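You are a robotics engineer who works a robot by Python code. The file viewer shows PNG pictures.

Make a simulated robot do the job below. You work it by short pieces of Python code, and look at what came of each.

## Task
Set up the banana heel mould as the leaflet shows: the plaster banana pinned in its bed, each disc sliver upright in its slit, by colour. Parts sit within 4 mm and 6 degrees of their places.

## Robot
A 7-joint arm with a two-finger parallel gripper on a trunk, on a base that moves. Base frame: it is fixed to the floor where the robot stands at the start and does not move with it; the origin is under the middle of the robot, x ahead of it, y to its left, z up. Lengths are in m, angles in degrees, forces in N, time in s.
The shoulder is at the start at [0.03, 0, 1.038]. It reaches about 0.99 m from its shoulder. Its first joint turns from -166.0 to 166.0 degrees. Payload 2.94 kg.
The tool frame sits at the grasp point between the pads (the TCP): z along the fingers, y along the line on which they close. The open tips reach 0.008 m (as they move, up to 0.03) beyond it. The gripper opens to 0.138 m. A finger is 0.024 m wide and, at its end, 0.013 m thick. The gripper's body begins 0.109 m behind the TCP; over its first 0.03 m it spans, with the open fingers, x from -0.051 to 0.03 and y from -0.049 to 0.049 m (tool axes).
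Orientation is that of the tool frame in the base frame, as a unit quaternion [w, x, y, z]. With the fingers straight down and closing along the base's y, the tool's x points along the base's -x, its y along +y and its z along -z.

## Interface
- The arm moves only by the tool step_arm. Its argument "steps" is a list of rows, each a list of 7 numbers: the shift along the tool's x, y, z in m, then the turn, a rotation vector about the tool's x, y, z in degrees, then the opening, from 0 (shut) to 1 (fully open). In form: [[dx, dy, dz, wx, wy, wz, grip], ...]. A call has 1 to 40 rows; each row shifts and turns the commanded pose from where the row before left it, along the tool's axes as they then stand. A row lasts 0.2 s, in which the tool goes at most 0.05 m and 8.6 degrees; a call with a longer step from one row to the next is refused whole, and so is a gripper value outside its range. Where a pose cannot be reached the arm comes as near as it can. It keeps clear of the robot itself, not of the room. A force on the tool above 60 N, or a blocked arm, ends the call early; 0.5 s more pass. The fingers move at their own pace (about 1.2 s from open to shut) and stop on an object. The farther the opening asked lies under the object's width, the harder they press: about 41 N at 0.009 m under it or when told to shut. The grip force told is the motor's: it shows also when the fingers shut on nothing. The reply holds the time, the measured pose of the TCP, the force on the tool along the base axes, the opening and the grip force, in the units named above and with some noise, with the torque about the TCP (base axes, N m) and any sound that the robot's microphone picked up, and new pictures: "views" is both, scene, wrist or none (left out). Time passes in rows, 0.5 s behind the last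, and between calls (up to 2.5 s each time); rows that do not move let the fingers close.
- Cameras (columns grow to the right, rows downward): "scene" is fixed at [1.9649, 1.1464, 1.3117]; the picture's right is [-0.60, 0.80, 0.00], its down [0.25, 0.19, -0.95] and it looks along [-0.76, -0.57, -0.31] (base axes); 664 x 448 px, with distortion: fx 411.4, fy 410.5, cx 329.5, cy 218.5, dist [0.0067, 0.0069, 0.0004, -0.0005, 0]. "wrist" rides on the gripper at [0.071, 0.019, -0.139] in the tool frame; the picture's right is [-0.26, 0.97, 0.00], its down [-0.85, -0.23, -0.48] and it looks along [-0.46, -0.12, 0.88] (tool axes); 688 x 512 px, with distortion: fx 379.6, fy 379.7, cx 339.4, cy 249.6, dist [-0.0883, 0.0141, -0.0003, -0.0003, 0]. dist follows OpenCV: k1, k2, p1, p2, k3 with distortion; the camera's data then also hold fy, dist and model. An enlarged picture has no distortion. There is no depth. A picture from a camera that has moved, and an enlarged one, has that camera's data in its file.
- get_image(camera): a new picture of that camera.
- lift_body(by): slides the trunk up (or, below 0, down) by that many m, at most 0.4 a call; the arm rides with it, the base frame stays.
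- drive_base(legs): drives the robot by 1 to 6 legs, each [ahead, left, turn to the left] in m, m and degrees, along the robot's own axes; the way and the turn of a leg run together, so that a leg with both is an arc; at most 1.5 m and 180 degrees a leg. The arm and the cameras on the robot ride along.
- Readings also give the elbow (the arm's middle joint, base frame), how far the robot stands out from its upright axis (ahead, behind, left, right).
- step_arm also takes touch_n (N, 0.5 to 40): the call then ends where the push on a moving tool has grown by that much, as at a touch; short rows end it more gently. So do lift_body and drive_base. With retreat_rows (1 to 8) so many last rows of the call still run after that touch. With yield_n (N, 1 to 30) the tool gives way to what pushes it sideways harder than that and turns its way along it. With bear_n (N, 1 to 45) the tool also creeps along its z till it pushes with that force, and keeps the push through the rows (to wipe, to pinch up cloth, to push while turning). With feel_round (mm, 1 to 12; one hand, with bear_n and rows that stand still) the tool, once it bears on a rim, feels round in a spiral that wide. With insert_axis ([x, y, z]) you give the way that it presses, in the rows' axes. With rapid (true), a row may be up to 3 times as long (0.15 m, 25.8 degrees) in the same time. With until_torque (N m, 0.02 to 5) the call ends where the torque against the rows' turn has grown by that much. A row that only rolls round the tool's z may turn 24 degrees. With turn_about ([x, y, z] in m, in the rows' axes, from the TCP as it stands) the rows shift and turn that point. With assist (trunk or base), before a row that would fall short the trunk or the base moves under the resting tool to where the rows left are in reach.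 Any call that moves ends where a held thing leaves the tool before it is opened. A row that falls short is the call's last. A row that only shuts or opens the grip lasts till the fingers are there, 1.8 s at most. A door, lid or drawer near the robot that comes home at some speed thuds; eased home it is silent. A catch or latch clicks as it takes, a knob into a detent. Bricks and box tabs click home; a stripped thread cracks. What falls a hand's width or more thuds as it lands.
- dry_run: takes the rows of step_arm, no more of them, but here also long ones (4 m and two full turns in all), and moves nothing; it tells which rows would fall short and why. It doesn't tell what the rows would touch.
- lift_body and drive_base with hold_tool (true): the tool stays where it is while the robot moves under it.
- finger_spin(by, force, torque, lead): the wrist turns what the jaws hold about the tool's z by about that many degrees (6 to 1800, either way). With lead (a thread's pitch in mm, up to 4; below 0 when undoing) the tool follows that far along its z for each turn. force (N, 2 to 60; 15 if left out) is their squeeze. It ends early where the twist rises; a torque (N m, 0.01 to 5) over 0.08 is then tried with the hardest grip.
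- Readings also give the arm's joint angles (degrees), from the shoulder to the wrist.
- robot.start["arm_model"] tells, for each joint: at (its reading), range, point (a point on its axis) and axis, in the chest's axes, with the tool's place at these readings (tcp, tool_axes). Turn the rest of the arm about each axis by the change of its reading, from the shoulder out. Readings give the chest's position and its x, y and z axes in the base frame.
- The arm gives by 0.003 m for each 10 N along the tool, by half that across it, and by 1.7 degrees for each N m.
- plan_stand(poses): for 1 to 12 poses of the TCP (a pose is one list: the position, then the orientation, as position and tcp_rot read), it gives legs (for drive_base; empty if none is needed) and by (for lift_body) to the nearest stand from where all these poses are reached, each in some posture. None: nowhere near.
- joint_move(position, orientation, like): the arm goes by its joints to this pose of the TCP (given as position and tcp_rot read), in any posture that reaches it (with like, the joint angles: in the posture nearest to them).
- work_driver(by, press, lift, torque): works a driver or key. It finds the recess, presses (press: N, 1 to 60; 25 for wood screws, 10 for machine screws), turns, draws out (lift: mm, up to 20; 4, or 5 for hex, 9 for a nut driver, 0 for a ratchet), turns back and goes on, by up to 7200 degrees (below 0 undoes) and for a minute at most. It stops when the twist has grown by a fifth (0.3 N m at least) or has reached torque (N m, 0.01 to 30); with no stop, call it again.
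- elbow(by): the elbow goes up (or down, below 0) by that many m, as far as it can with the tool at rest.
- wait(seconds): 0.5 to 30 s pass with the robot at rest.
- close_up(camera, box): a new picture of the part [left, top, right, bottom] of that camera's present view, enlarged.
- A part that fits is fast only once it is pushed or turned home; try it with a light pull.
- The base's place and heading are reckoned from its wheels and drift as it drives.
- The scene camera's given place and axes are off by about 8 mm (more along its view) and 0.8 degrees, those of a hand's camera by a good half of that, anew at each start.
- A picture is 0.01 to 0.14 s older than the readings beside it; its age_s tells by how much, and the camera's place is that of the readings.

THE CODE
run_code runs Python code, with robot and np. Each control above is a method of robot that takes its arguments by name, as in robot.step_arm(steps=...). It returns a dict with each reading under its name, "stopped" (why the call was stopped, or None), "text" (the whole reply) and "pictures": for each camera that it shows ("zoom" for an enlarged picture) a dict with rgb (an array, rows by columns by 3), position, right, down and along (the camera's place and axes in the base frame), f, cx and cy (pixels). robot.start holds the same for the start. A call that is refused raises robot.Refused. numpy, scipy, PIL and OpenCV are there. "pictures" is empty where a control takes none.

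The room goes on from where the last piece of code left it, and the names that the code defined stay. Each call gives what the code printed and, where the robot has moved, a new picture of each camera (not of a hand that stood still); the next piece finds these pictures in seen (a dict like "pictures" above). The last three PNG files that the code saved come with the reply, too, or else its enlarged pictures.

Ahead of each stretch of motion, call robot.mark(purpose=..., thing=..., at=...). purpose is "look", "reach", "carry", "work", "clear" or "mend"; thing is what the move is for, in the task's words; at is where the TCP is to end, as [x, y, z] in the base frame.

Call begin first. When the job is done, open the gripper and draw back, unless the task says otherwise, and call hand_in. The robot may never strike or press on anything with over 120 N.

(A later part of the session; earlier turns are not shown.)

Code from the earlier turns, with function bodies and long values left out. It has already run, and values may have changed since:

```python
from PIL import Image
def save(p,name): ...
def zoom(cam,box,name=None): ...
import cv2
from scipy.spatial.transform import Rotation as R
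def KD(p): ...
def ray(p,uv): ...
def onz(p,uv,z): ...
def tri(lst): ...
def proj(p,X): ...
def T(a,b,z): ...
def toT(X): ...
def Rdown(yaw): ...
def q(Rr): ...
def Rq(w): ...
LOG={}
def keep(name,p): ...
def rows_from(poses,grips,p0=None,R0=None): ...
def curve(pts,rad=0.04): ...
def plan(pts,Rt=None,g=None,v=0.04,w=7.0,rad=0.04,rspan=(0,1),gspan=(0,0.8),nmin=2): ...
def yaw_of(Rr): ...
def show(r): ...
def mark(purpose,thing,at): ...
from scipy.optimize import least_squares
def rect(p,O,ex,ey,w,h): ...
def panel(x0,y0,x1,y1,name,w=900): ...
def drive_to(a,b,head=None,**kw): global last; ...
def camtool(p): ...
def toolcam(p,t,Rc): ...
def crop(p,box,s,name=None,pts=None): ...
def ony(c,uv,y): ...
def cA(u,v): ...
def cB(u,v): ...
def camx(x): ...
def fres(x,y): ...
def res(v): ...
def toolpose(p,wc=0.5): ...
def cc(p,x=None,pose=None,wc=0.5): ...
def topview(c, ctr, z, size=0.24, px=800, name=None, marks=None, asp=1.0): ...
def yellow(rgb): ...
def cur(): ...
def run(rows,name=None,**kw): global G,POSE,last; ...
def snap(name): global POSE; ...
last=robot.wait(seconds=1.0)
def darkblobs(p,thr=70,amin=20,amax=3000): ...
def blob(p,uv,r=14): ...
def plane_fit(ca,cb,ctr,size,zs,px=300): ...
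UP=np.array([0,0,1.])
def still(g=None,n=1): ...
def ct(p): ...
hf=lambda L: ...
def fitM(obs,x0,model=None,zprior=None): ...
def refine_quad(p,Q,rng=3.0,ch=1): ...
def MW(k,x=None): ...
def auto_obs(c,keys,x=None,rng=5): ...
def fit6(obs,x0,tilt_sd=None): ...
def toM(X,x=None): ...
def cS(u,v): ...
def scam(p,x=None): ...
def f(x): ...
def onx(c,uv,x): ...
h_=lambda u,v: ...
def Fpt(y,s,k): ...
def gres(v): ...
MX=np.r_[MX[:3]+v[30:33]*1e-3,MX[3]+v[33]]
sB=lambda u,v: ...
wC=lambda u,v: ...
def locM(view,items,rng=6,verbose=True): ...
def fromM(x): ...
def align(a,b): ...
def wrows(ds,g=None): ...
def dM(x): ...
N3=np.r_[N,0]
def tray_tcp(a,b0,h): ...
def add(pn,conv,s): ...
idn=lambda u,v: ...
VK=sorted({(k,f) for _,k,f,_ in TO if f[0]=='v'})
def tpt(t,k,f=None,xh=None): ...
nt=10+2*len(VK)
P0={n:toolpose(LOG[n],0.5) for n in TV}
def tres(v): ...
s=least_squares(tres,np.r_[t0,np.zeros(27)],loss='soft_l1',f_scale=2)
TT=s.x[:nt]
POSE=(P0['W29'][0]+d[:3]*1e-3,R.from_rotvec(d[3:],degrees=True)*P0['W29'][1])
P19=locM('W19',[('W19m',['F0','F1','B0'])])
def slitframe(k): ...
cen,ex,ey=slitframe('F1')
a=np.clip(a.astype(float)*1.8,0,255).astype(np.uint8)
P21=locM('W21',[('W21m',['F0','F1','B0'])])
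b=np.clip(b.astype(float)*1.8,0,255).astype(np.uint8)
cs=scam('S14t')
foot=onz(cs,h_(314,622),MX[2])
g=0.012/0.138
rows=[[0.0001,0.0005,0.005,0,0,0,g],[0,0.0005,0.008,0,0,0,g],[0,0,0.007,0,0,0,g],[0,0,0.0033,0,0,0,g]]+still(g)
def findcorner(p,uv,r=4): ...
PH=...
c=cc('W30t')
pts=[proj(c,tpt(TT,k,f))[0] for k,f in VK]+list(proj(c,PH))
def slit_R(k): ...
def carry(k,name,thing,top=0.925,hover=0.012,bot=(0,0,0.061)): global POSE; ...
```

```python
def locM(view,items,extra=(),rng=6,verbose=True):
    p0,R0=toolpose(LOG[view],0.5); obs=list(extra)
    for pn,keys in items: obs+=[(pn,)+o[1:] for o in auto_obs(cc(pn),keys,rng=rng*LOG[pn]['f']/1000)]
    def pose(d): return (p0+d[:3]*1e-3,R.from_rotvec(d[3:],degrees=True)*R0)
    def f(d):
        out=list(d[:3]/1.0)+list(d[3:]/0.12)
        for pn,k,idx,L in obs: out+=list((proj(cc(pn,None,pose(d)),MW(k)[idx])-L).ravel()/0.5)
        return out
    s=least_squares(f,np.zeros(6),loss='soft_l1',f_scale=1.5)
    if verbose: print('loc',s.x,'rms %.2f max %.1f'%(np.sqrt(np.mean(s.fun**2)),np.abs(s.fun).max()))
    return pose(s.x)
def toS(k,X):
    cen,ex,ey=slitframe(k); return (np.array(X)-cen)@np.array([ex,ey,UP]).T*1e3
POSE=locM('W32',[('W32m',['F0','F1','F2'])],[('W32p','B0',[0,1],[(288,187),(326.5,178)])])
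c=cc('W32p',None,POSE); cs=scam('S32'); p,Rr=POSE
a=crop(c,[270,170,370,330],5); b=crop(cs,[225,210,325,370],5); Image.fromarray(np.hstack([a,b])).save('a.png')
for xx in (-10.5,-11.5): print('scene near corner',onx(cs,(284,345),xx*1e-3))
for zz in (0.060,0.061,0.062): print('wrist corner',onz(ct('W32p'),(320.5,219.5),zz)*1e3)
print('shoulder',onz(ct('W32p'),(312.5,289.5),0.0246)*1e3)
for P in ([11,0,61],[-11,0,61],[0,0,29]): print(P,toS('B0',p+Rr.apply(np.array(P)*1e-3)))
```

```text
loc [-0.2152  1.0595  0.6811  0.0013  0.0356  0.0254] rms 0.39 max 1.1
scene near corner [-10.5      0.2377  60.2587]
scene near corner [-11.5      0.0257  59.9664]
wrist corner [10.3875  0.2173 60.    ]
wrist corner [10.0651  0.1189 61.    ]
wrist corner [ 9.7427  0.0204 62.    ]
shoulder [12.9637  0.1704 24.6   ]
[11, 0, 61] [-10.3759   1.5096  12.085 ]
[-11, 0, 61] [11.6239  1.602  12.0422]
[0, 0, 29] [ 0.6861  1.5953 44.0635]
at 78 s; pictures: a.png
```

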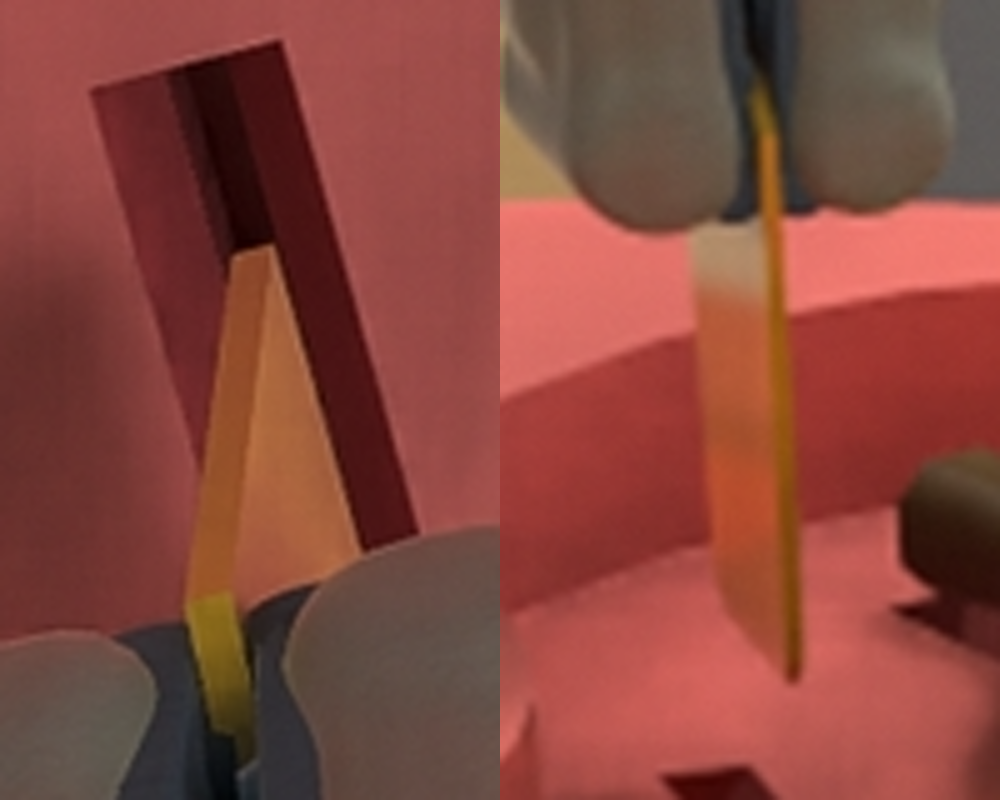

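```python
bot=np.array([-0.4,0.2,60.0])*1e-3
def dS(k,x):
    cen,ex,ey=slitframe(k); return (x[0]*ex+x[1]*ey+x[2]*UP)*1e-3
def state(k):
    p,Rr=POSE; b=toS(k,p+Rr.apply(bot)); t=toS(k,p+Rr.apply([bot[0],0,0.029])); cen,ex,ey=slitframe(k)
    print(k,'bottom',b,'tips',t,'yaw err %.2f'%(yaw_of(Rr)-np.degrees(np.arctan2(ex[1],ex[0])))); return b
b=state('B0'); d=np.array([0,0,1.0])-b
run(wrows([dS('B0',d*[0.5,0.5,0.25]),dS('B0',d*[0.4,0.4,0.45]),dS('B0',d*[0.1,0.1,0.3])])+still(),'W33')
keep('W33p',zoom('wrist',[250,130,430,264],'a.png')); keep('W33m',zoom('wrist',[200,30,600,327]))
POSE=locM('W33',[('W33m',['F0','F1','F2'])]); b=state('B0')
print(proj(cc('W33p',None,POSE),MW('B0')))
```

```text
B0 bottom [ 1.0251  1.7587 13.0626] tips [ 1.0861  1.597  44.0628] yaw err 0.24
t 79.0 T [0.4278 0.1966 0.8892] yaw 61.34 zax [ 0.  0. -1.] F [-0.2, -0.6, -0.9] M [0.0, 0.0, -0.03] w 0.0011 gf 36.4 stop None J [-11.2, 44.8, -3.8, 91.3, 3.8, 43.9, -110.0]
    {"joints allow a turn about the tool's z of": [320.0, -100.0]}
loc [ 0.198   0.358   1.0282  0.0182  0.007  -0.0608] rms 0.33 max 1.0
B0 bottom [0.3353 0.3342 0.2311] tips [ 0.3765  0.1506 31.2311] yaw err 0.20
[[295.7965 214.6705]
 [335.7299 204.6754]
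 [374.8911 345.3593]
 [336.9092 355.121 ]]
at 79 s; pictures: scene, wrist, a.png
```

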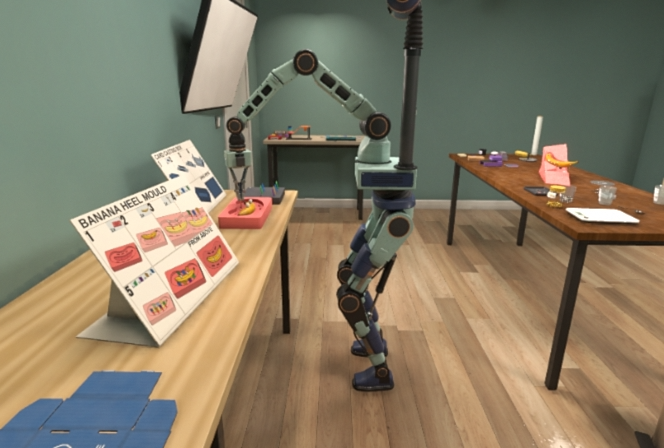

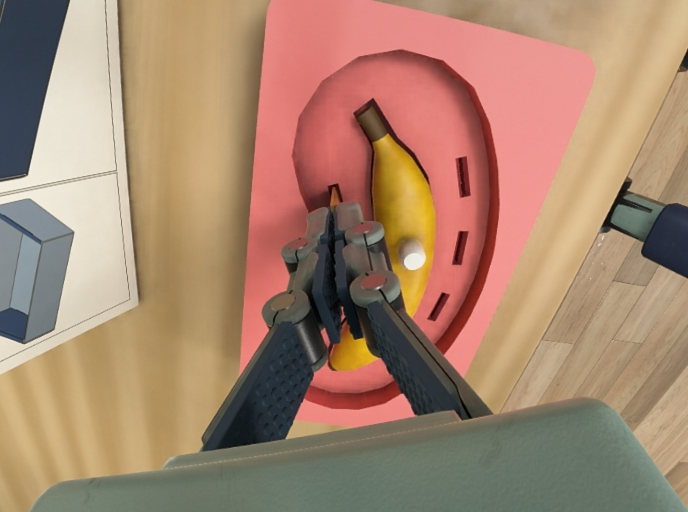

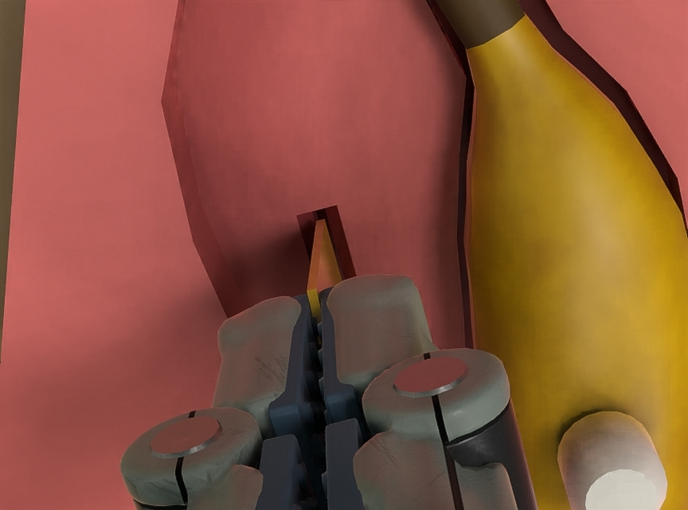

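```python
mark('work','amber sliver',cur()[0]-0.009*UP)
ds=[dS('B0',[-0.2,-0.1,-2.0]),dS('B0',[-0.1,-0.05,-2.0])]+[dS('B0',[0,0,-1.5])]*3+[dS('B0',[0,0,-1.0])]*2
run(wrows(ds)+still(None,2),'W34',touch_n=7)
keep('W34p',zoom('wrist',[250,130,430,264],'a.png')); keep('W34m',zoom('wrist',[200,30,600,327]))
keep('S34',zoom('scene',[218,176,274,214],'b.png'));
POSE=locM('W34',[('W34m',['F0','F1','F2'])]); b=state('B0')
```

```text
t 81.0 T [0.4271 0.1962 0.8801] yaw 61.34 zax [ 0.001  -0.0017 -1.    ] F [0.1, 0.3, 1.5] M [0.06, 0.03, -0.02] w 0.0011 gf 36.6 stop None J [-11.0, 46.0, -3.7, 91.0, 3.8, 43.0, -110.0]
    {'mean force': [-0.33, 0.3, 1.26], "joints allow a turn about the tool's z of": [320.0, -100.0]}
loc [ 1.3348  0.0124  0.2825  0.0001 -0.0132 -0.0783] rms 0.41 max 1.3
B0 bottom [-0.4858 -0.6569 -9.0018] tips [-0.4334 -0.807  21.9984] yaw err 0.18
at 81 s; pictures: scene, wrist, a.png, b.png
```

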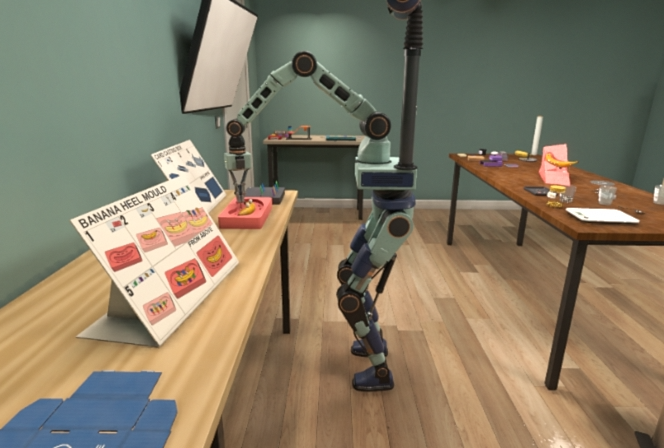

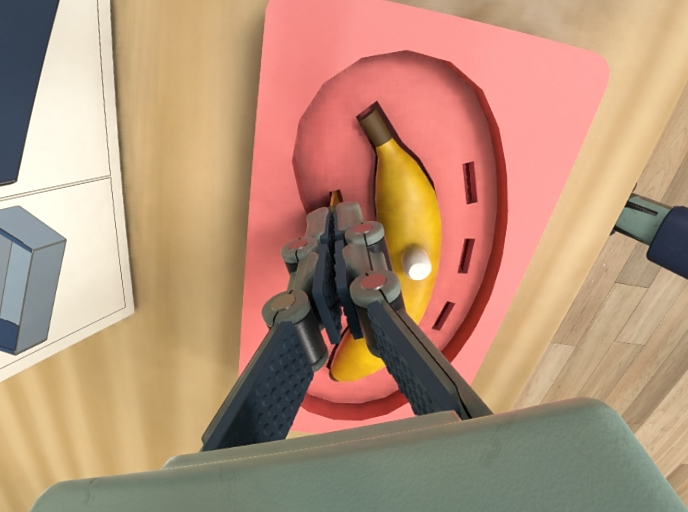

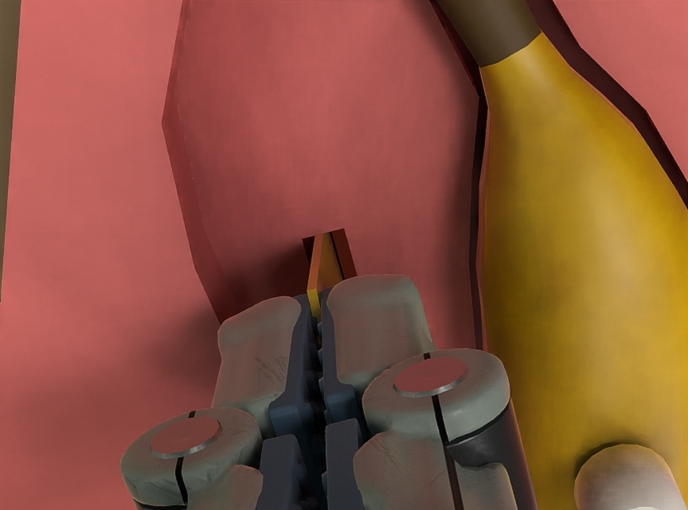

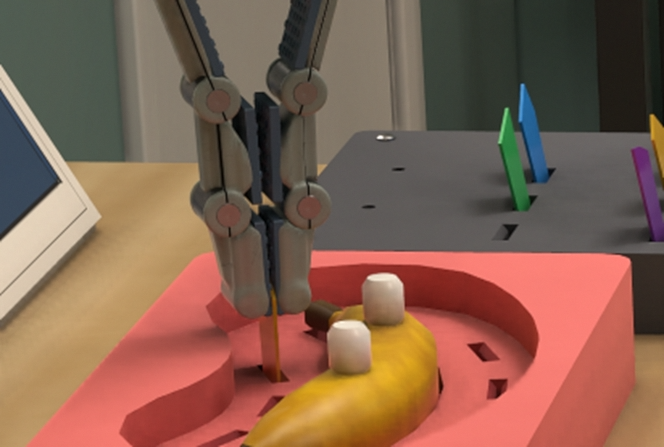

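```python
run(wrows([dS('B0',[0,0,-1.0])]*2)+still(None,2),'W35')
keep('W35p',zoom('wrist',[250,130,430,264],'a.png')); keep('W35m',zoom('wrist',[200,30,600,327]))
POSE=locM('W35',[('W35m',['F0','F1','F2'])]); b=state('B0')
```

```text
t 81.9 T [0.4271 0.1962 0.88  ] yaw 61.34 zax [ 0.001  -0.0017 -1.    ] F [-0.5, 0.7, 3.7] M [0.02, 0.05, 0.03] w 0.0011 gf 36.7 stop None J [-11.0, 46.0, -3.7, 91.0, 3.8, 43.0, -110.0]
    {'mean force': [-0.73, -0.17, 4.7], "joints allow a turn about the tool's z of": [320.0, -100.0]}
loc [ 1.3346  0.0241  0.2943  0.0027 -0.0182 -0.0786] rms 0.42 max 1.3
B0 bottom [-0.4719 -0.6723 -9.0893] tips [-0.4191 -0.8084 21.911 ] yaw err 0.18
at 82 s; pictures: scene, wrist, a.png
```

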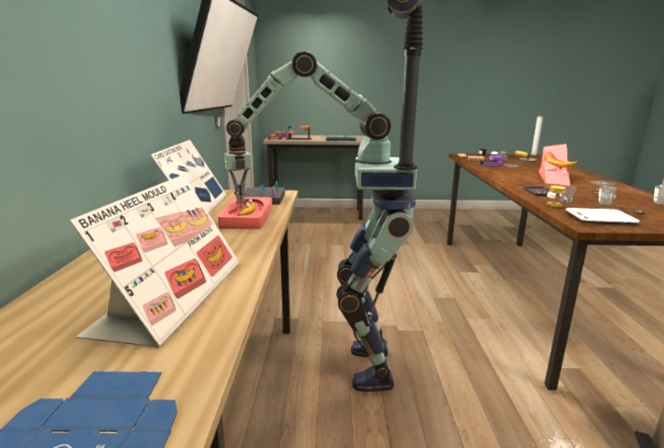

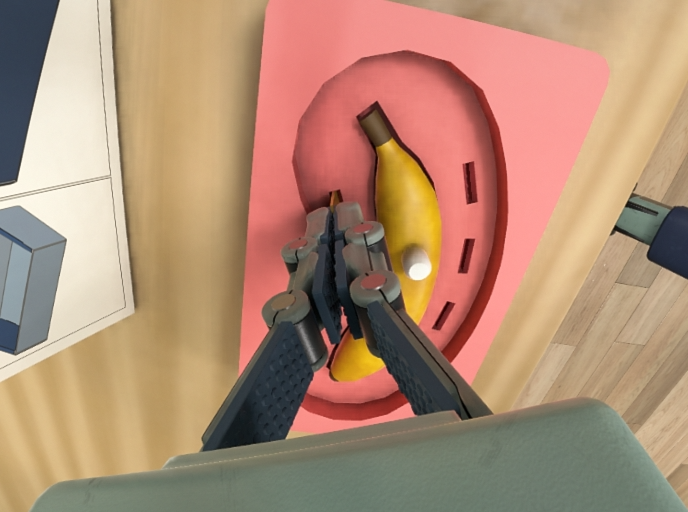

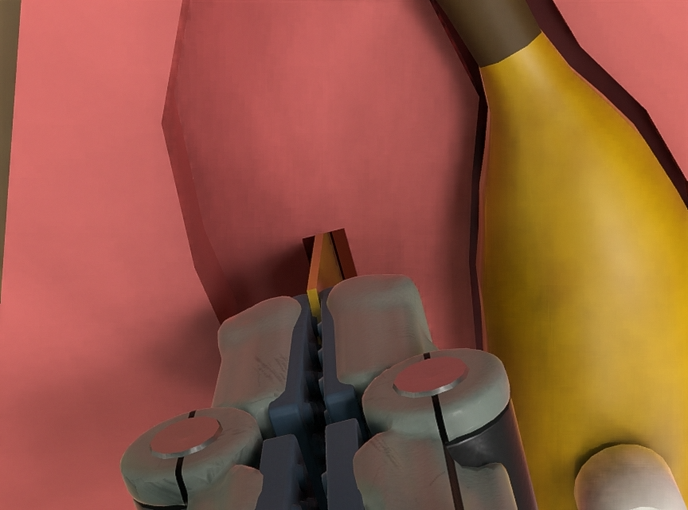

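```python
run(wrows([dS('B0',[0,0,-1.0])]*2)+still(None,2),'W36')
keep('W36m',zoom('wrist',[200,30,600,327])); POSE=locM('W36',[('W36m',['F0','F1','F2'])]); b=state('B0')
run(wrows([dS('B0',[0,0,2.5]),dS('B0',[0,0,2.0]),dS('B0',[0,0,1.2])])+still(None,3),'W37')
keep('W37p',zoom('wrist',[250,130,430,264],'a.png')); keep('W37m',zoom('wrist',[200,30,600,327]))
POSE=locM('W37',[('W37m',['F0','F1','F2'])]); b=state('B0')
```

```text
t 82.8 T [0.4272 0.1964 0.88  ] yaw 61.18 zax [ 0.0048 -0.0041 -1.    ] F [-0.3, 1.0, 7.7] M [0.06, 0.02, 0.0] w 0.0011 gf 36.1 stop None J [-11.0, 46.1, -3.6, 90.9, 3.8, 43.0, -110.0]
    {'mean force': [-0.74, 0.57, 8.23], "joints allow a turn about the tool's z of": [320.0, -100.0]}
loc [ 1.2255  0.1421  0.2848  0.0114 -0.0209 -0.0285] rms 0.41 max 1.2
B0 bottom [-0.4466 -0.7962 -9.0936] tips [-0.3934 -0.8534 21.9069] yaw err 0.14
t 84.1 T [0.4277 0.1973 0.8818] yaw 61.18 zax [ 0.001  -0.0017 -1.    ] F [-0.2, 0.3, 0.8] M [0.0, 0.02, 0.03] w 0.0011 gf 36.6 stop None J [-11.0, 45.8, -3.6, 91.1, 3.7, 43.1, -109.9]
    {'mean force': [0.03, 0.47, 0.1], "joints allow a turn about the tool's z of": [320.0, -100.0]}
loc [-0.0024  0.2737  0.1048  0.0091 -0.0045  0.0143] rms 0.32 max 0.8
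B0 bottom [-0.3954 -0.4987 -8.3428] tips [-0.3657 -0.6733 22.6573] yaw err 0.16
at 84 s; pictures: scene, wrist, a.png
```

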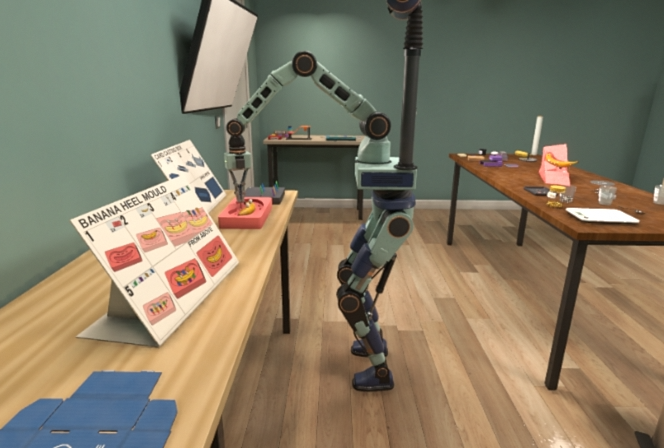

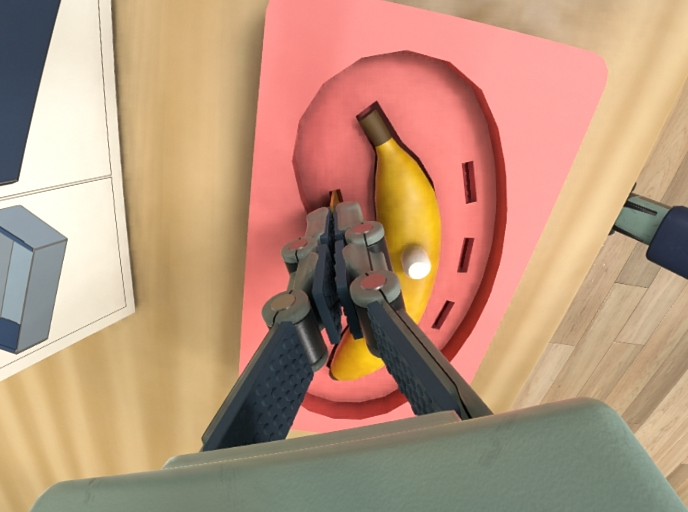

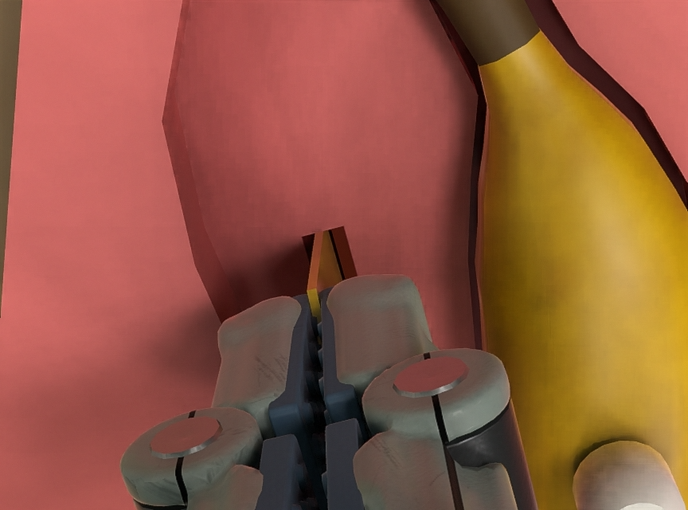

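```python
run(wrows([dS('B0',[0.1,0.2,-1.0]),dS('B0',[0.1,0.1,-0.8])])+still(None,2),'W38')
keep('W38m',zoom('wrist',[200,30,600,327])); POSE=locM('W38',[('W38m',['F0','F1','F2'])]); b=state('B0')
mark('clear','amber sliver',cur()[0]+0.04*UP)
run(still(0.012/0.138,3),'W39')
keep('W39p',zoom('wrist',[250,130,430,264],'a.png')); keep('W39m',zoom('wrist',[200,30,600,327]))
keep('S39',zoom('scene',[218,176,274,214],'b.png'));
POSE=locM('W39',[('W39m',['F0','F1','F2'])]); b=state('B0')
```

```text
t 85.0 T [0.4277 0.1987 0.8812] yaw 61.18 zax [ 0.001  -0.0017 -1.    ] F [-0.1, 0.2, 1.9] M [-0.01, 0.0, -0.01] w 0.0011 gf 36.2 stop None J [-10.9, 46.0, -3.6, 91.1, 3.7, 43.0, -109.9]
    {'mean force': [-0.5, -0.3, 1.52], "joints allow a turn about the tool's z of": [320.0, -100.0]}
loc [ 0.2588  0.7723  0.1898  0.0158 -0.013  -0.0029] rms 0.36 max 0.8
B0 bottom [-0.51   -0.5721 -9.0859] tips [-0.469  -0.7271 21.9143] yaw err 0.15
t 86.0 T [0.4274 0.1983 0.8799] yaw 61.18 zax [ 0.001  -0.0017 -1.    ] F [0.1, 0.1, 0.4] M [-0.02, 0.03, -0.06] w 0.0119 gf 0.2 stop None J [-10.9, 46.0, -3.6, 91.1, 3.7, 42.9, -109.9]
    {'mean force': [-0.05, 0.15, 0.43], "joints allow a turn about the tool's z of": [320.0, -100.0]}
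loc [-0.2399 -0.0623  0.9357  0.0295 -0.0285 -0.0614] rms 1.39 max 4.4
B0 bottom [-0.7922 -0.6175 -9.6289] tips [-0.7814 -0.7425 21.3715] yaw err 0.06
at 86 s; pictures: scene, wrist, a.png, b.png
```

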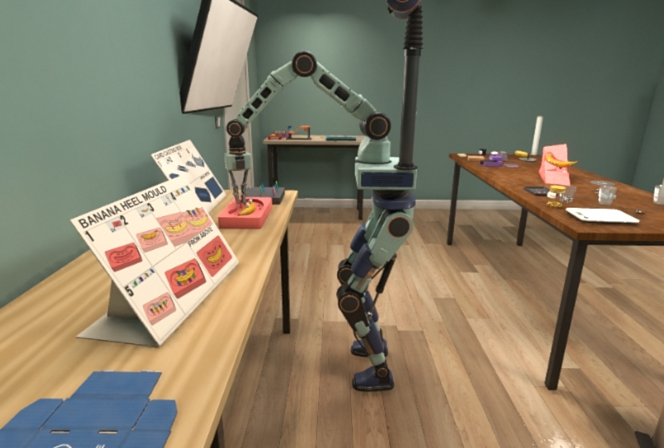

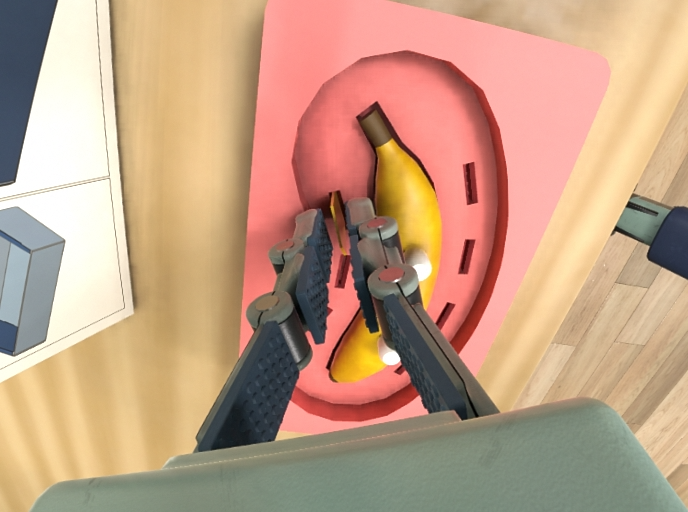

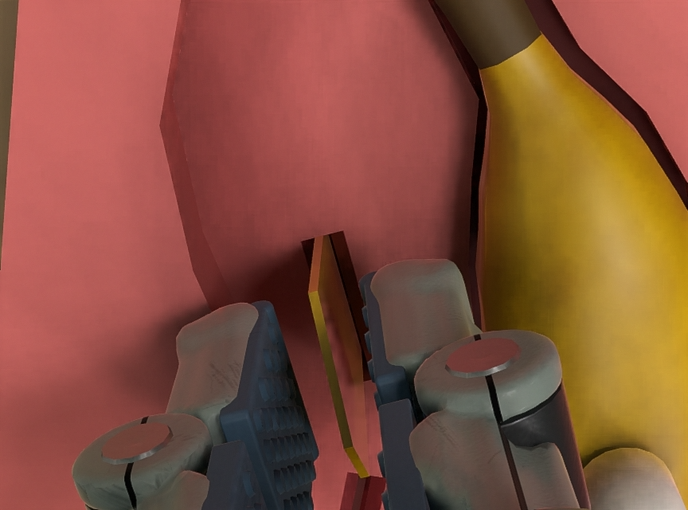

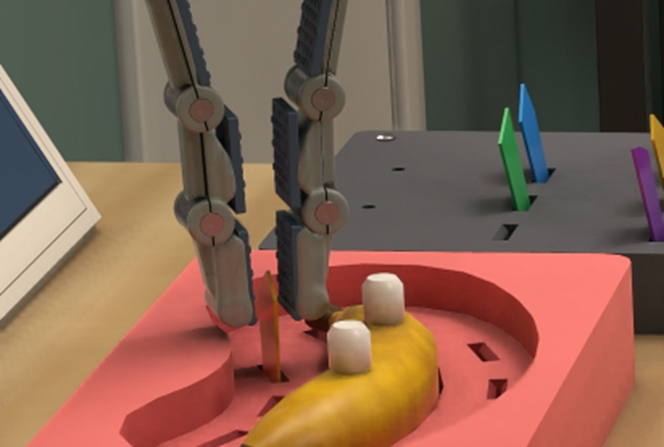

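```python
LEAN=10.8; AX=np.cos(np.radians(LEAN))*UP+np.sin(np.radians(LEAN))*N3; Rlean=align(-UP,-AX)*Rdown(36.04)
def goto_tray(k,name,thing,h=0.030,top=0.93):
    p,Rr=cur(); tg=tpt(TT,k,xh=(0,0))+AX*(h+0.029)
    mark('reach',thing,tg-AX*(h-0.022))
    a=p.copy(); a[2]=top; b=tg+AX*(top-tg[2])/AX[2]
    rows=plan([a,b,tg],Rlean,g=0.016/0.138,gspan=(0.3,1),v=0.035,rad=0.02,rspan=(0.15,0.8))
    run(rows+still(rows[-1][6]),name)
    keep(name+'p',zoom('wrist',[250,130,430,264],'b.png')); keep(name+'t',zoom('wrist',[110,10,530,322]))
    c=cc(name+'t'); crop(c,[0,0,688,510],2,'a.png',[proj(c,tpt(TT,kk,f))[0] for kk,f in VK if kk not in DONE]+list(proj(c,PH)))
DONE=['B0']
goto_tray('B1','W40','blue sliver')
```

```text
t 89.1 T [0.1557 0.1601 0.8903] yaw 36.21 zax [-0.1187  0.1518 -0.9813] F [-0.2, 0.7, 0.3] M [-0.01, -0.01, -0.02] w 0.0158 gf 0.2 stop None J [10.7, 51.6, -12.9, 79.7, 6.8, 59.9, -114.3]
    {"joints allow a turn about the tool's z of": [320.0, -90.0]}
at 89 s; pictures: scene, wrist, b.png, a.png
```

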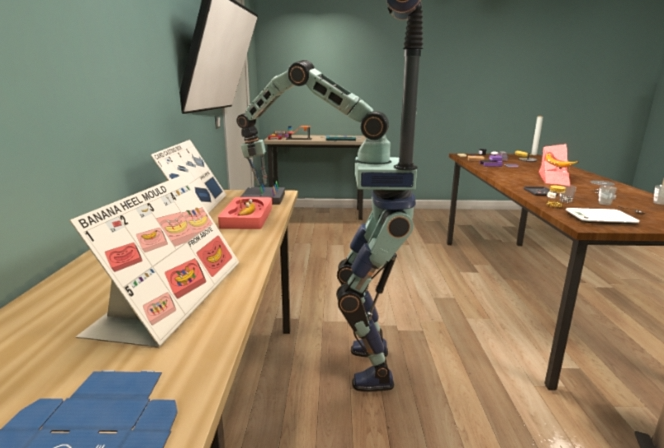

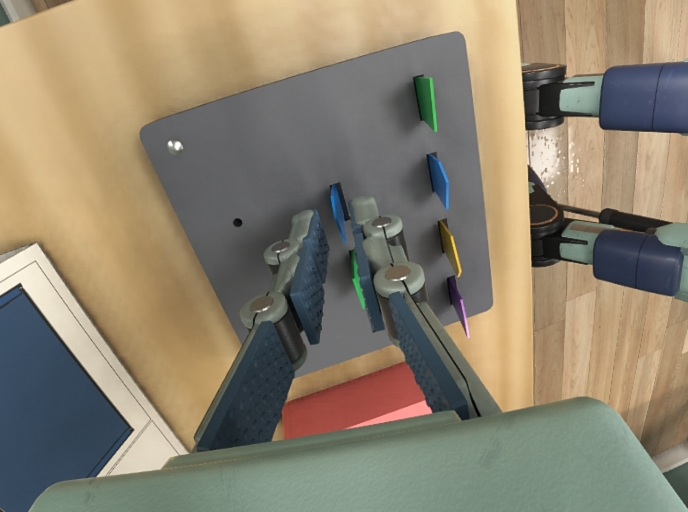

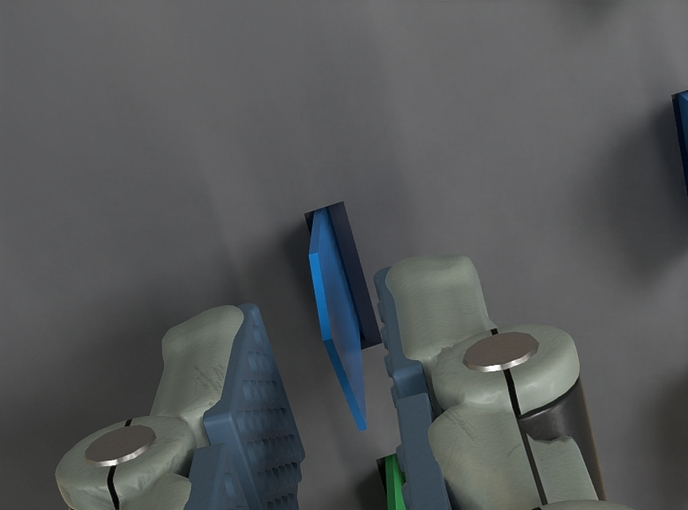

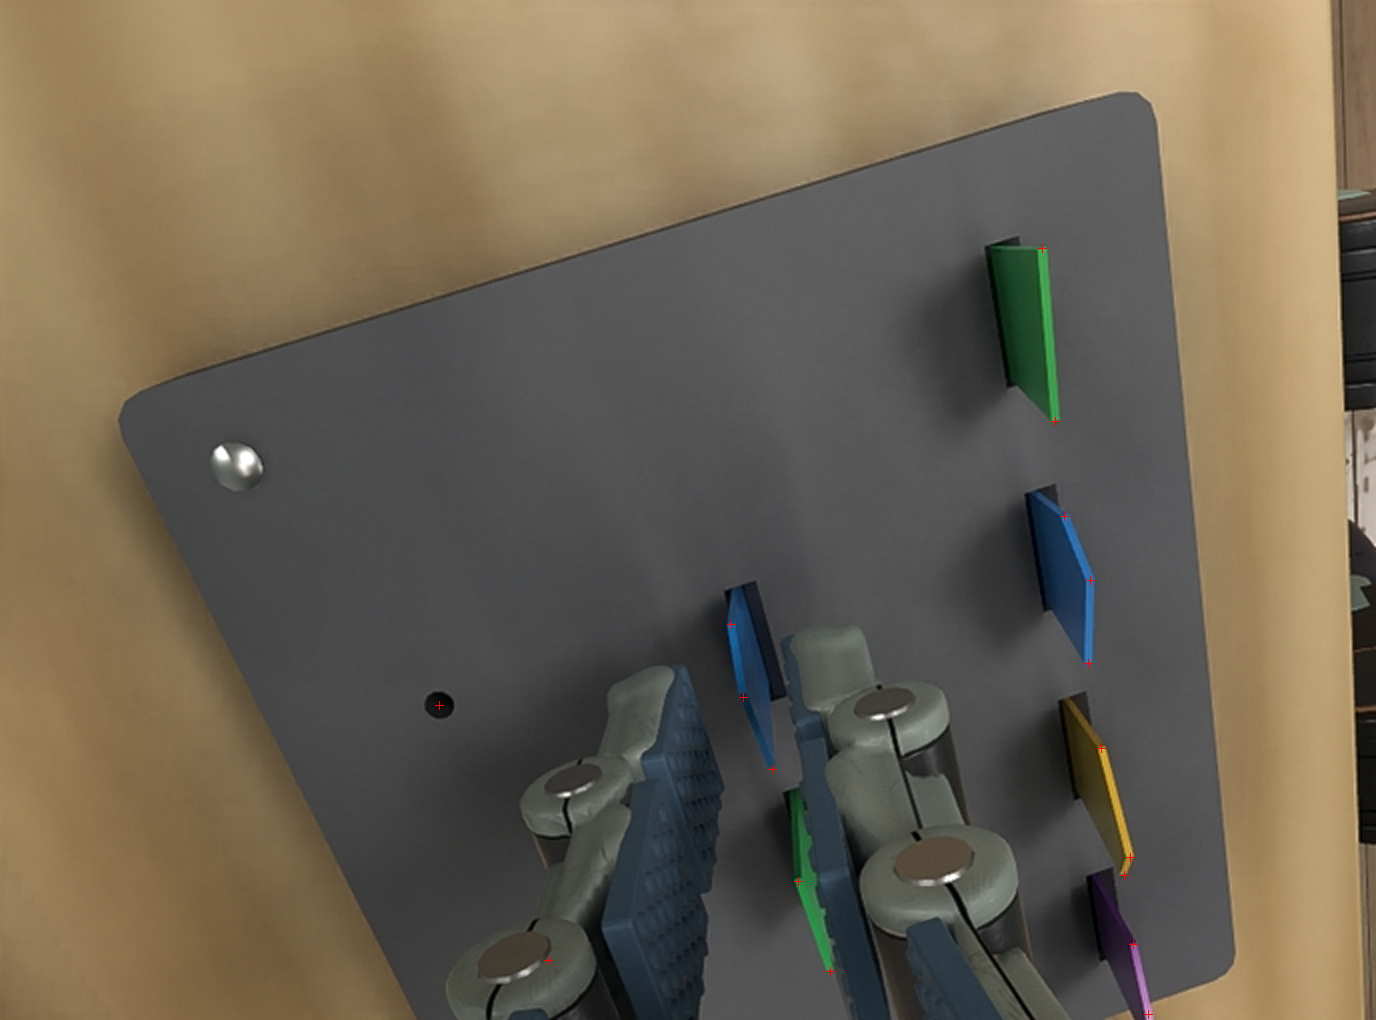

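```python
def locT(view,obs):
    p0,R0=toolpose(LOG[view],0.5)
    def pose(d): return (p0+d[:3]*1e-3,R.from_rotvec(d[3:],degrees=True)*R0)
    def f(d):
        out=list(d[:3]/1.0)+list(d[3:]/0.1)
        for pn,X,uv in obs: out+=list((proj(cc(pn,None,pose(d)),X)[0]-uv)/0.6)
        return out
    s=least_squares(f,np.zeros(6),loss='soft_l1',f_scale=1.5); print('locT',s.x,'rms %.2f'%np.sqrt(np.mean(s.fun**2))); return pose(s.x)
def grab(k,name,h=20.5):
    global INHAND
    p,Rr=POSE; d=Rr.inv().apply(tpt(TT,k,xh=(0,h))-p)-[0,-0.0002,0.029]; print('to go',d*1e3)
    assert np.abs(d[:2]).max()<0.004 and 0.003<d[2]<0.014
    g=0.012/0.138
    rows=[[float(x) for x in d*f]+[0,0,0,g] for f in ([.5,.5,.3],[.4,.4,.45],[.1,.1,.25])]+still(g)+still(0.0,2)
    run(rows,name); keep(name+'p',zoom('wrist',[250,130,430,264],'c.png'))
    assert last['width']>0.0005
POSE=locT('W40',[('W40p',tpt(TT,'B1',f),uv) for f,uv in [('c0',(304.5,214)),('c1',(344,201)),('c2',(382.5,343.5)),('v0',(313.5,254)),('v2',(363,431))]]+[('W40t',PH[0],h_(439,704)),('W40t',tpt(TT,'F0','c1'),h_(1019,235)),('W40t',tpt(TT,'F3','c1'),h_(1055,484))])
grab('B1','W41',20)
carry('B1','W42','blue sliver',top=0.945,hover=0.011,bot=(0,0,0.058))
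keep('W42p',zoom('wrist',[250,130,430,264],'a.png')); keep('W42m',zoom('wrist',[150,10,550,307],'c.png'))
keep('S42',zoom('scene',[218,176,274,214],'b.png'));
```

```text
locT [ 0.0812 -0.0371 -0.1805 -0.0184 -0.0046  0.0257] rms 0.61
to go [ 0.2759  0.5021 10.4195]
t 90.9 T [0.1566 0.1576 0.8798] yaw 36.07 zax [-0.1178  0.15   -0.9816] F [0.8, 0.1, -0.2] M [-0.07, -0.05, -0.02] w 0.0011 gf 36.4 stop None J [10.9, 52.1, -12.7, 80.4, 6.8, 58.5, -114.3]
    {'mean force': [0.13, -0.17, -0.07], "joints allow a turn about the tool's z of": [320.0, -90.0]}
t 94.7 T [0.4676 0.188  0.8996] yaw 36.11 zax [ 0.0064  0.0063 -1.    ] F [0.3, -0.2, 0.3] M [0.04, 0.02, 0.03] w 0.0011 gf 36.8 stop None J [-18.8, 43.9, -9.0, 91.5, 9.5, 45.3, -85.0]
    {"joints allow a turn about the tool's z of": [290.0, -130.0]}
at 95 s; pictures: scene, wrist, a.png, c.png, b.png
```

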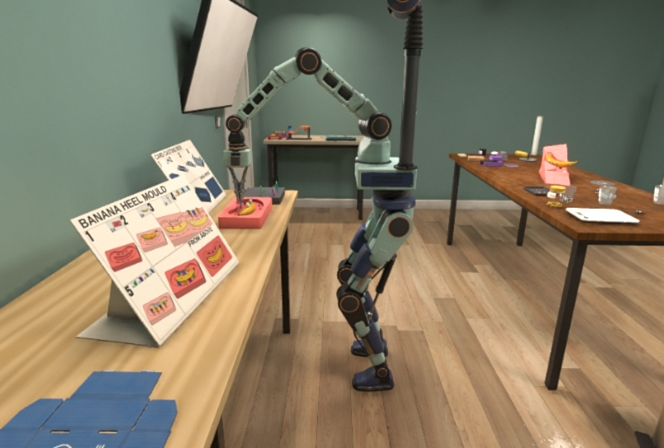

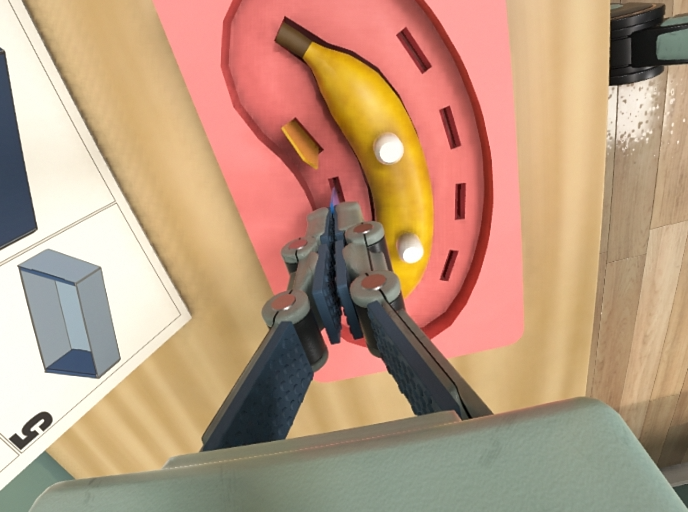

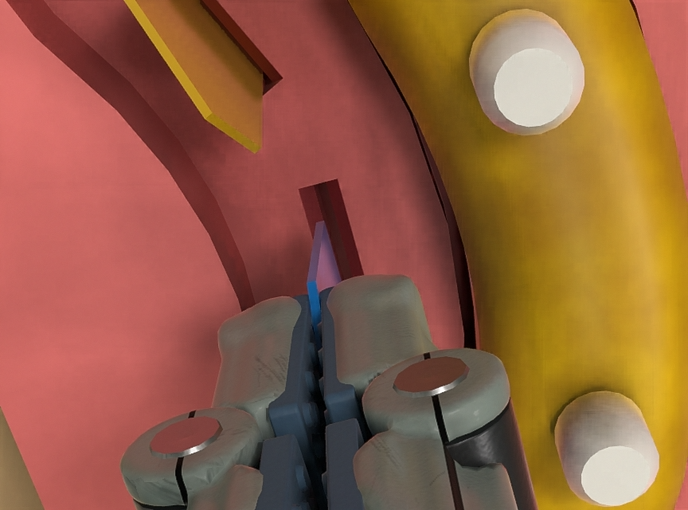

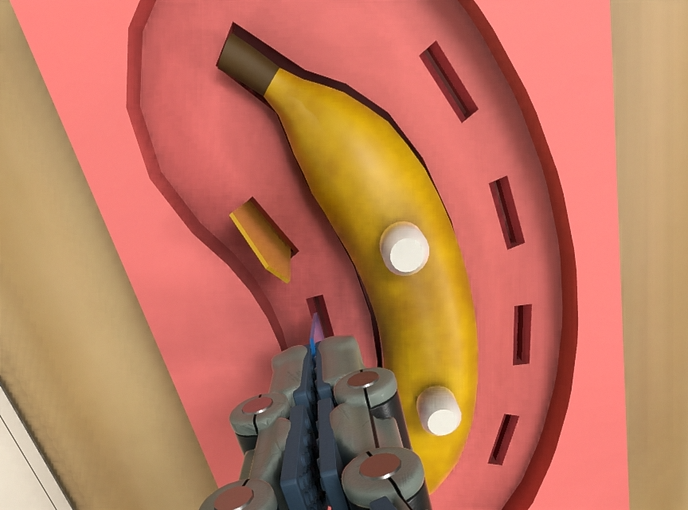

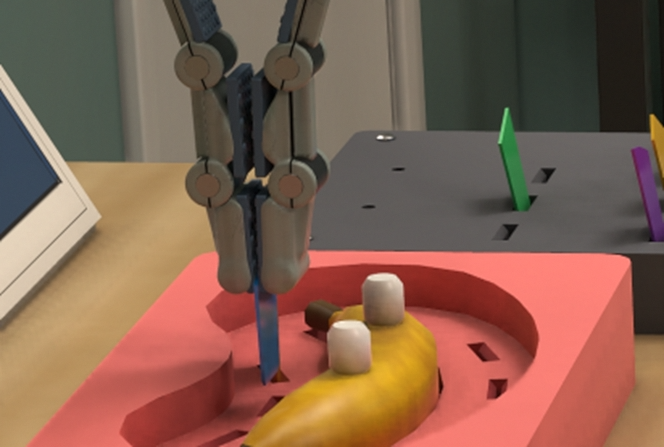

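```python
POSE=locM('W42',[('W42m',['F0','F1','F2','F3'])],[('W42p','B1',[0,1],[(298.5,189),(337,179)])]); p,Rr=POSE
cs=scam('S42'); print('scene near corner',onx(cs,(265.5,384),-0.0108))
cn=onz(ct('W42p'),(320.5,222),0.058); print(cn*1e3)
bot=np.array([cn[0]-0.0108,cn[1],0.058]); b=state('B1')
c=cc('W42p',None,POSE)
for uv,h in [((209,118),37.3),((257,152),29.2)]: print('amber',toS('B0',onz(c,uv,MX[2]+h*1e-3)))
```

```text
loc [-0.1639 -0.1742  0.133   0.0735  0.0151 -0.0266] rms 0.62 max 2.6
scene near corner [-10.8      0.7843  59.1071]
[10.6534  0.309  58.    ]
B1 bottom [ 0.9009 -0.021  12.1462] tips [ 0.617  -0.4371 41.1435] yaw err -0.13
amber [ 3.5827 -0.6817 37.3   ]
amber [12.4331 -0.7982 29.2   ]
at 95 s; pictures: none, as the robot has not moved
```

```python
def insert(k,name,keys,box,thing,extra=None):
    global POSE
    b=state(k); d=np.array([0,0.1,1.2])-b
    run(wrows([dS(k,d*[0.5,0.5,0.25]),dS(k,d*[0.4,0.4,0.45]),dS(k,d*[0.1,0.1,0.3])]),name)
    keep(name+'m',zoom('wrist',box)); keep(name+'p',zoom('wrist',[250,130,430,264],'c.png'))
    POSE=locM(name,[(name+'m',keys)],extra(name) if extra else ()); b=state(k)
    if abs(b[0])>1.1 or abs(b[1])>1.3: print('not centred'); return False
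    mark('work',thing,POSE[0]-0.01*UP)
    d=np.array([0,0.1,-9.1])-b
    run(wrows([dS(k,d*[0.4,0.5,0.2]),dS(k,d*[0.2,0.3,0.25]),dS(k,d*[0,0,0.25]),dS(k,d*[0,0,0.17]),dS(k,d*[0,0,0.13]),dS(k,[0,0,-1.0]),dS(k,[0,0,-0.7])])+still(None,2),name+'i',touch_n=7)
    keep(name+'im',zoom('wrist',box)); keep(name+'ip',zoom('wrist',[250,130,430,264],'a.png'))
    POSE=locM(name+'i',[(name+'im',keys)],extra(name+'i') if extra else ()); b=state(k)
    return b[2]<-8.3
bot=np.array([-0.0004,0.0003,0.0587])
print(insert('B1','W43',['F0','F1','F2','F3'],[150,10,550,307],'blue sliver'))
keep('S43',zoom('scene',[218,176,274,214],'b.png'));
```

```text
B1 bottom [ 1.1611 -0.028  11.4487] tips [ 0.8704 -0.4377 41.1459] yaw err -0.13
t 95.6 T [0.4657 0.1879 0.8898] yaw 36.11 zax [-0.0006  0.0019 -1.    ] F [0.2, -0.5, 0.2] M [0.02, 0.0, -0.03] w 0.0011 gf 35.9 stop None J [-19.0, 45.0, -9.0, 91.7, 9.2, 44.1, -84.7]
    {"joints allow a turn about the tool's z of": [290.0, -130.0]}
loc [ 0.1342  0.1547  0.0298  0.003  -0.0255 -0.0096] rms 0.30 max 0.8
B1 bottom [-0.5794  0.7884  0.8946] tips [-0.6083  0.4653 30.5943] yaw err -0.10
t 97.6 T [0.467  0.1885 0.8793] yaw 36.11 zax [ 0.  0. -1.] F [0.1, 0.0, 4.2] M [-0.01, 0.03, 0.0] w 0.0011 gf 36.8 stop None J [-18.8, 46.2, -8.8, 91.4, 9.2, 43.2, -84.7]
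    {'mean force': [0.52, 0.84, 4.68], "joints allow a turn about the tool's z of": [290.0, -130.0]}
loc [ 0.2952  0.3127  0.5998  0.0274 -0.0467  0.0468] rms 0.33 max 0.7
B1 bottom [-0.124  -0.2878 -8.8899] tips [-0.1327 -0.5682 20.8103] yaw err -0.10
True
at 98 s; pictures: scene, wrist, c.png, a.png, b.png
```

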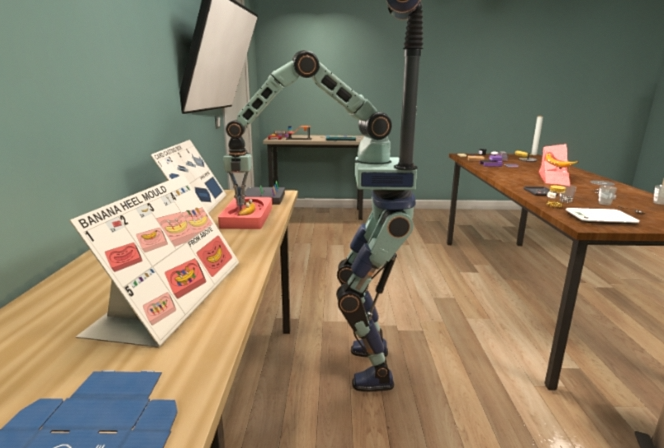

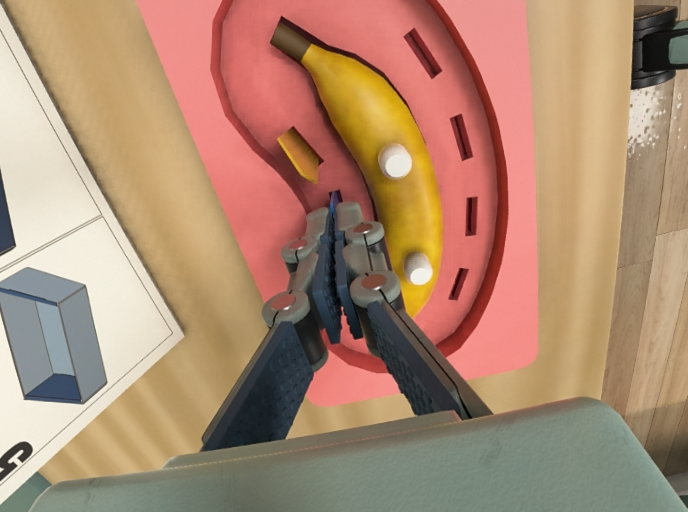

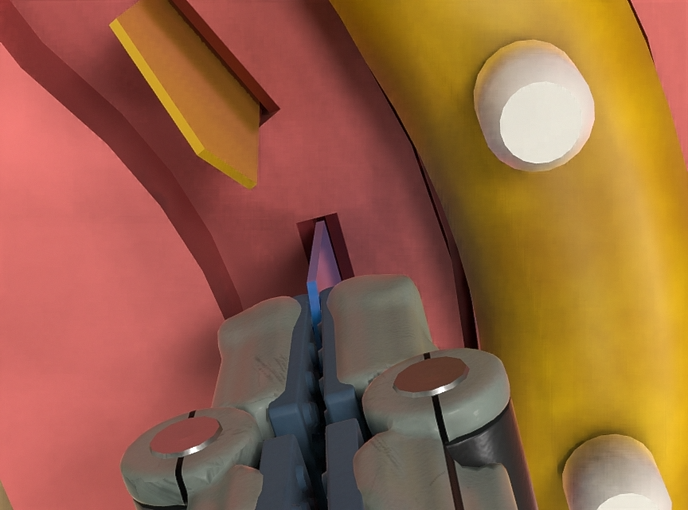

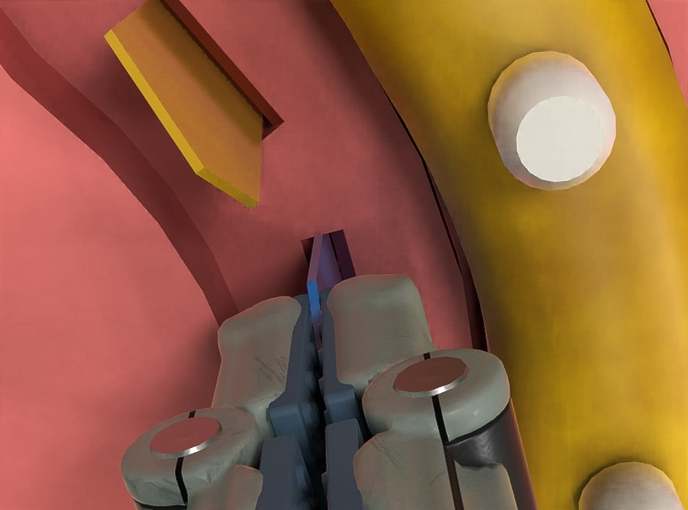

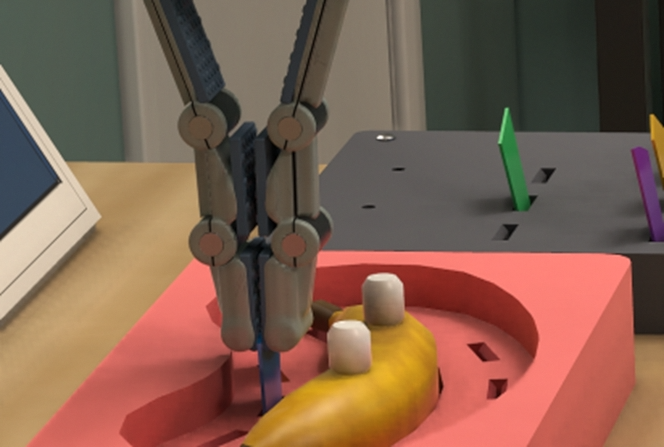

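```python
def release(name,thing):
    fz=last.get('mean force',last['ft_force'])[2]; e=max(0,(fz-1.2)/1.9)
    mark('clear',thing,cur()[0]+0.04*UP)
    run((wrows([e*1e-3*UP])+still() if e>0.3 else [])+still(0.012/0.138,2),name)
    keep(name+'p',zoom('wrist',[250,130,430,264],'c.png'))
release('W44','blue sliver'); DONE.append('B1')
goto_tray('B2','W45','green sliver')
```

```text
t 98.7 T [0.4669 0.1884 0.8793] yaw 36.11 zax [ 0.  0. -1.] F [1.2, 0.0, -0.1] M [0.01, -0.02, 0.01] w 0.0121 gf 0.0 stop None J [-18.8, 46.1, -8.7, 91.4, 9.2, 43.2, -84.7]
    {'mean force': [-0.09, 0.02, 0.23], "joints allow a turn about the tool's z of": [290.0, -130.0]}
t 101.7 T [0.1999 0.1583 0.8882] yaw 36.12 zax [-0.1066  0.1536 -0.9824] F [-0.3, -0.6, 0.4] M [0.0, 0.02, -0.01] w 0.0161 gf 0.0 stop None J [7.1, 49.7, -12.2, 83.6, 7.6, 58.1, -111.3]
    {"joints allow a turn about the tool's z of": [320.0, -100.0]}
at 102 s; pictures: scene, wrist, c.png, b.png, a.png
```

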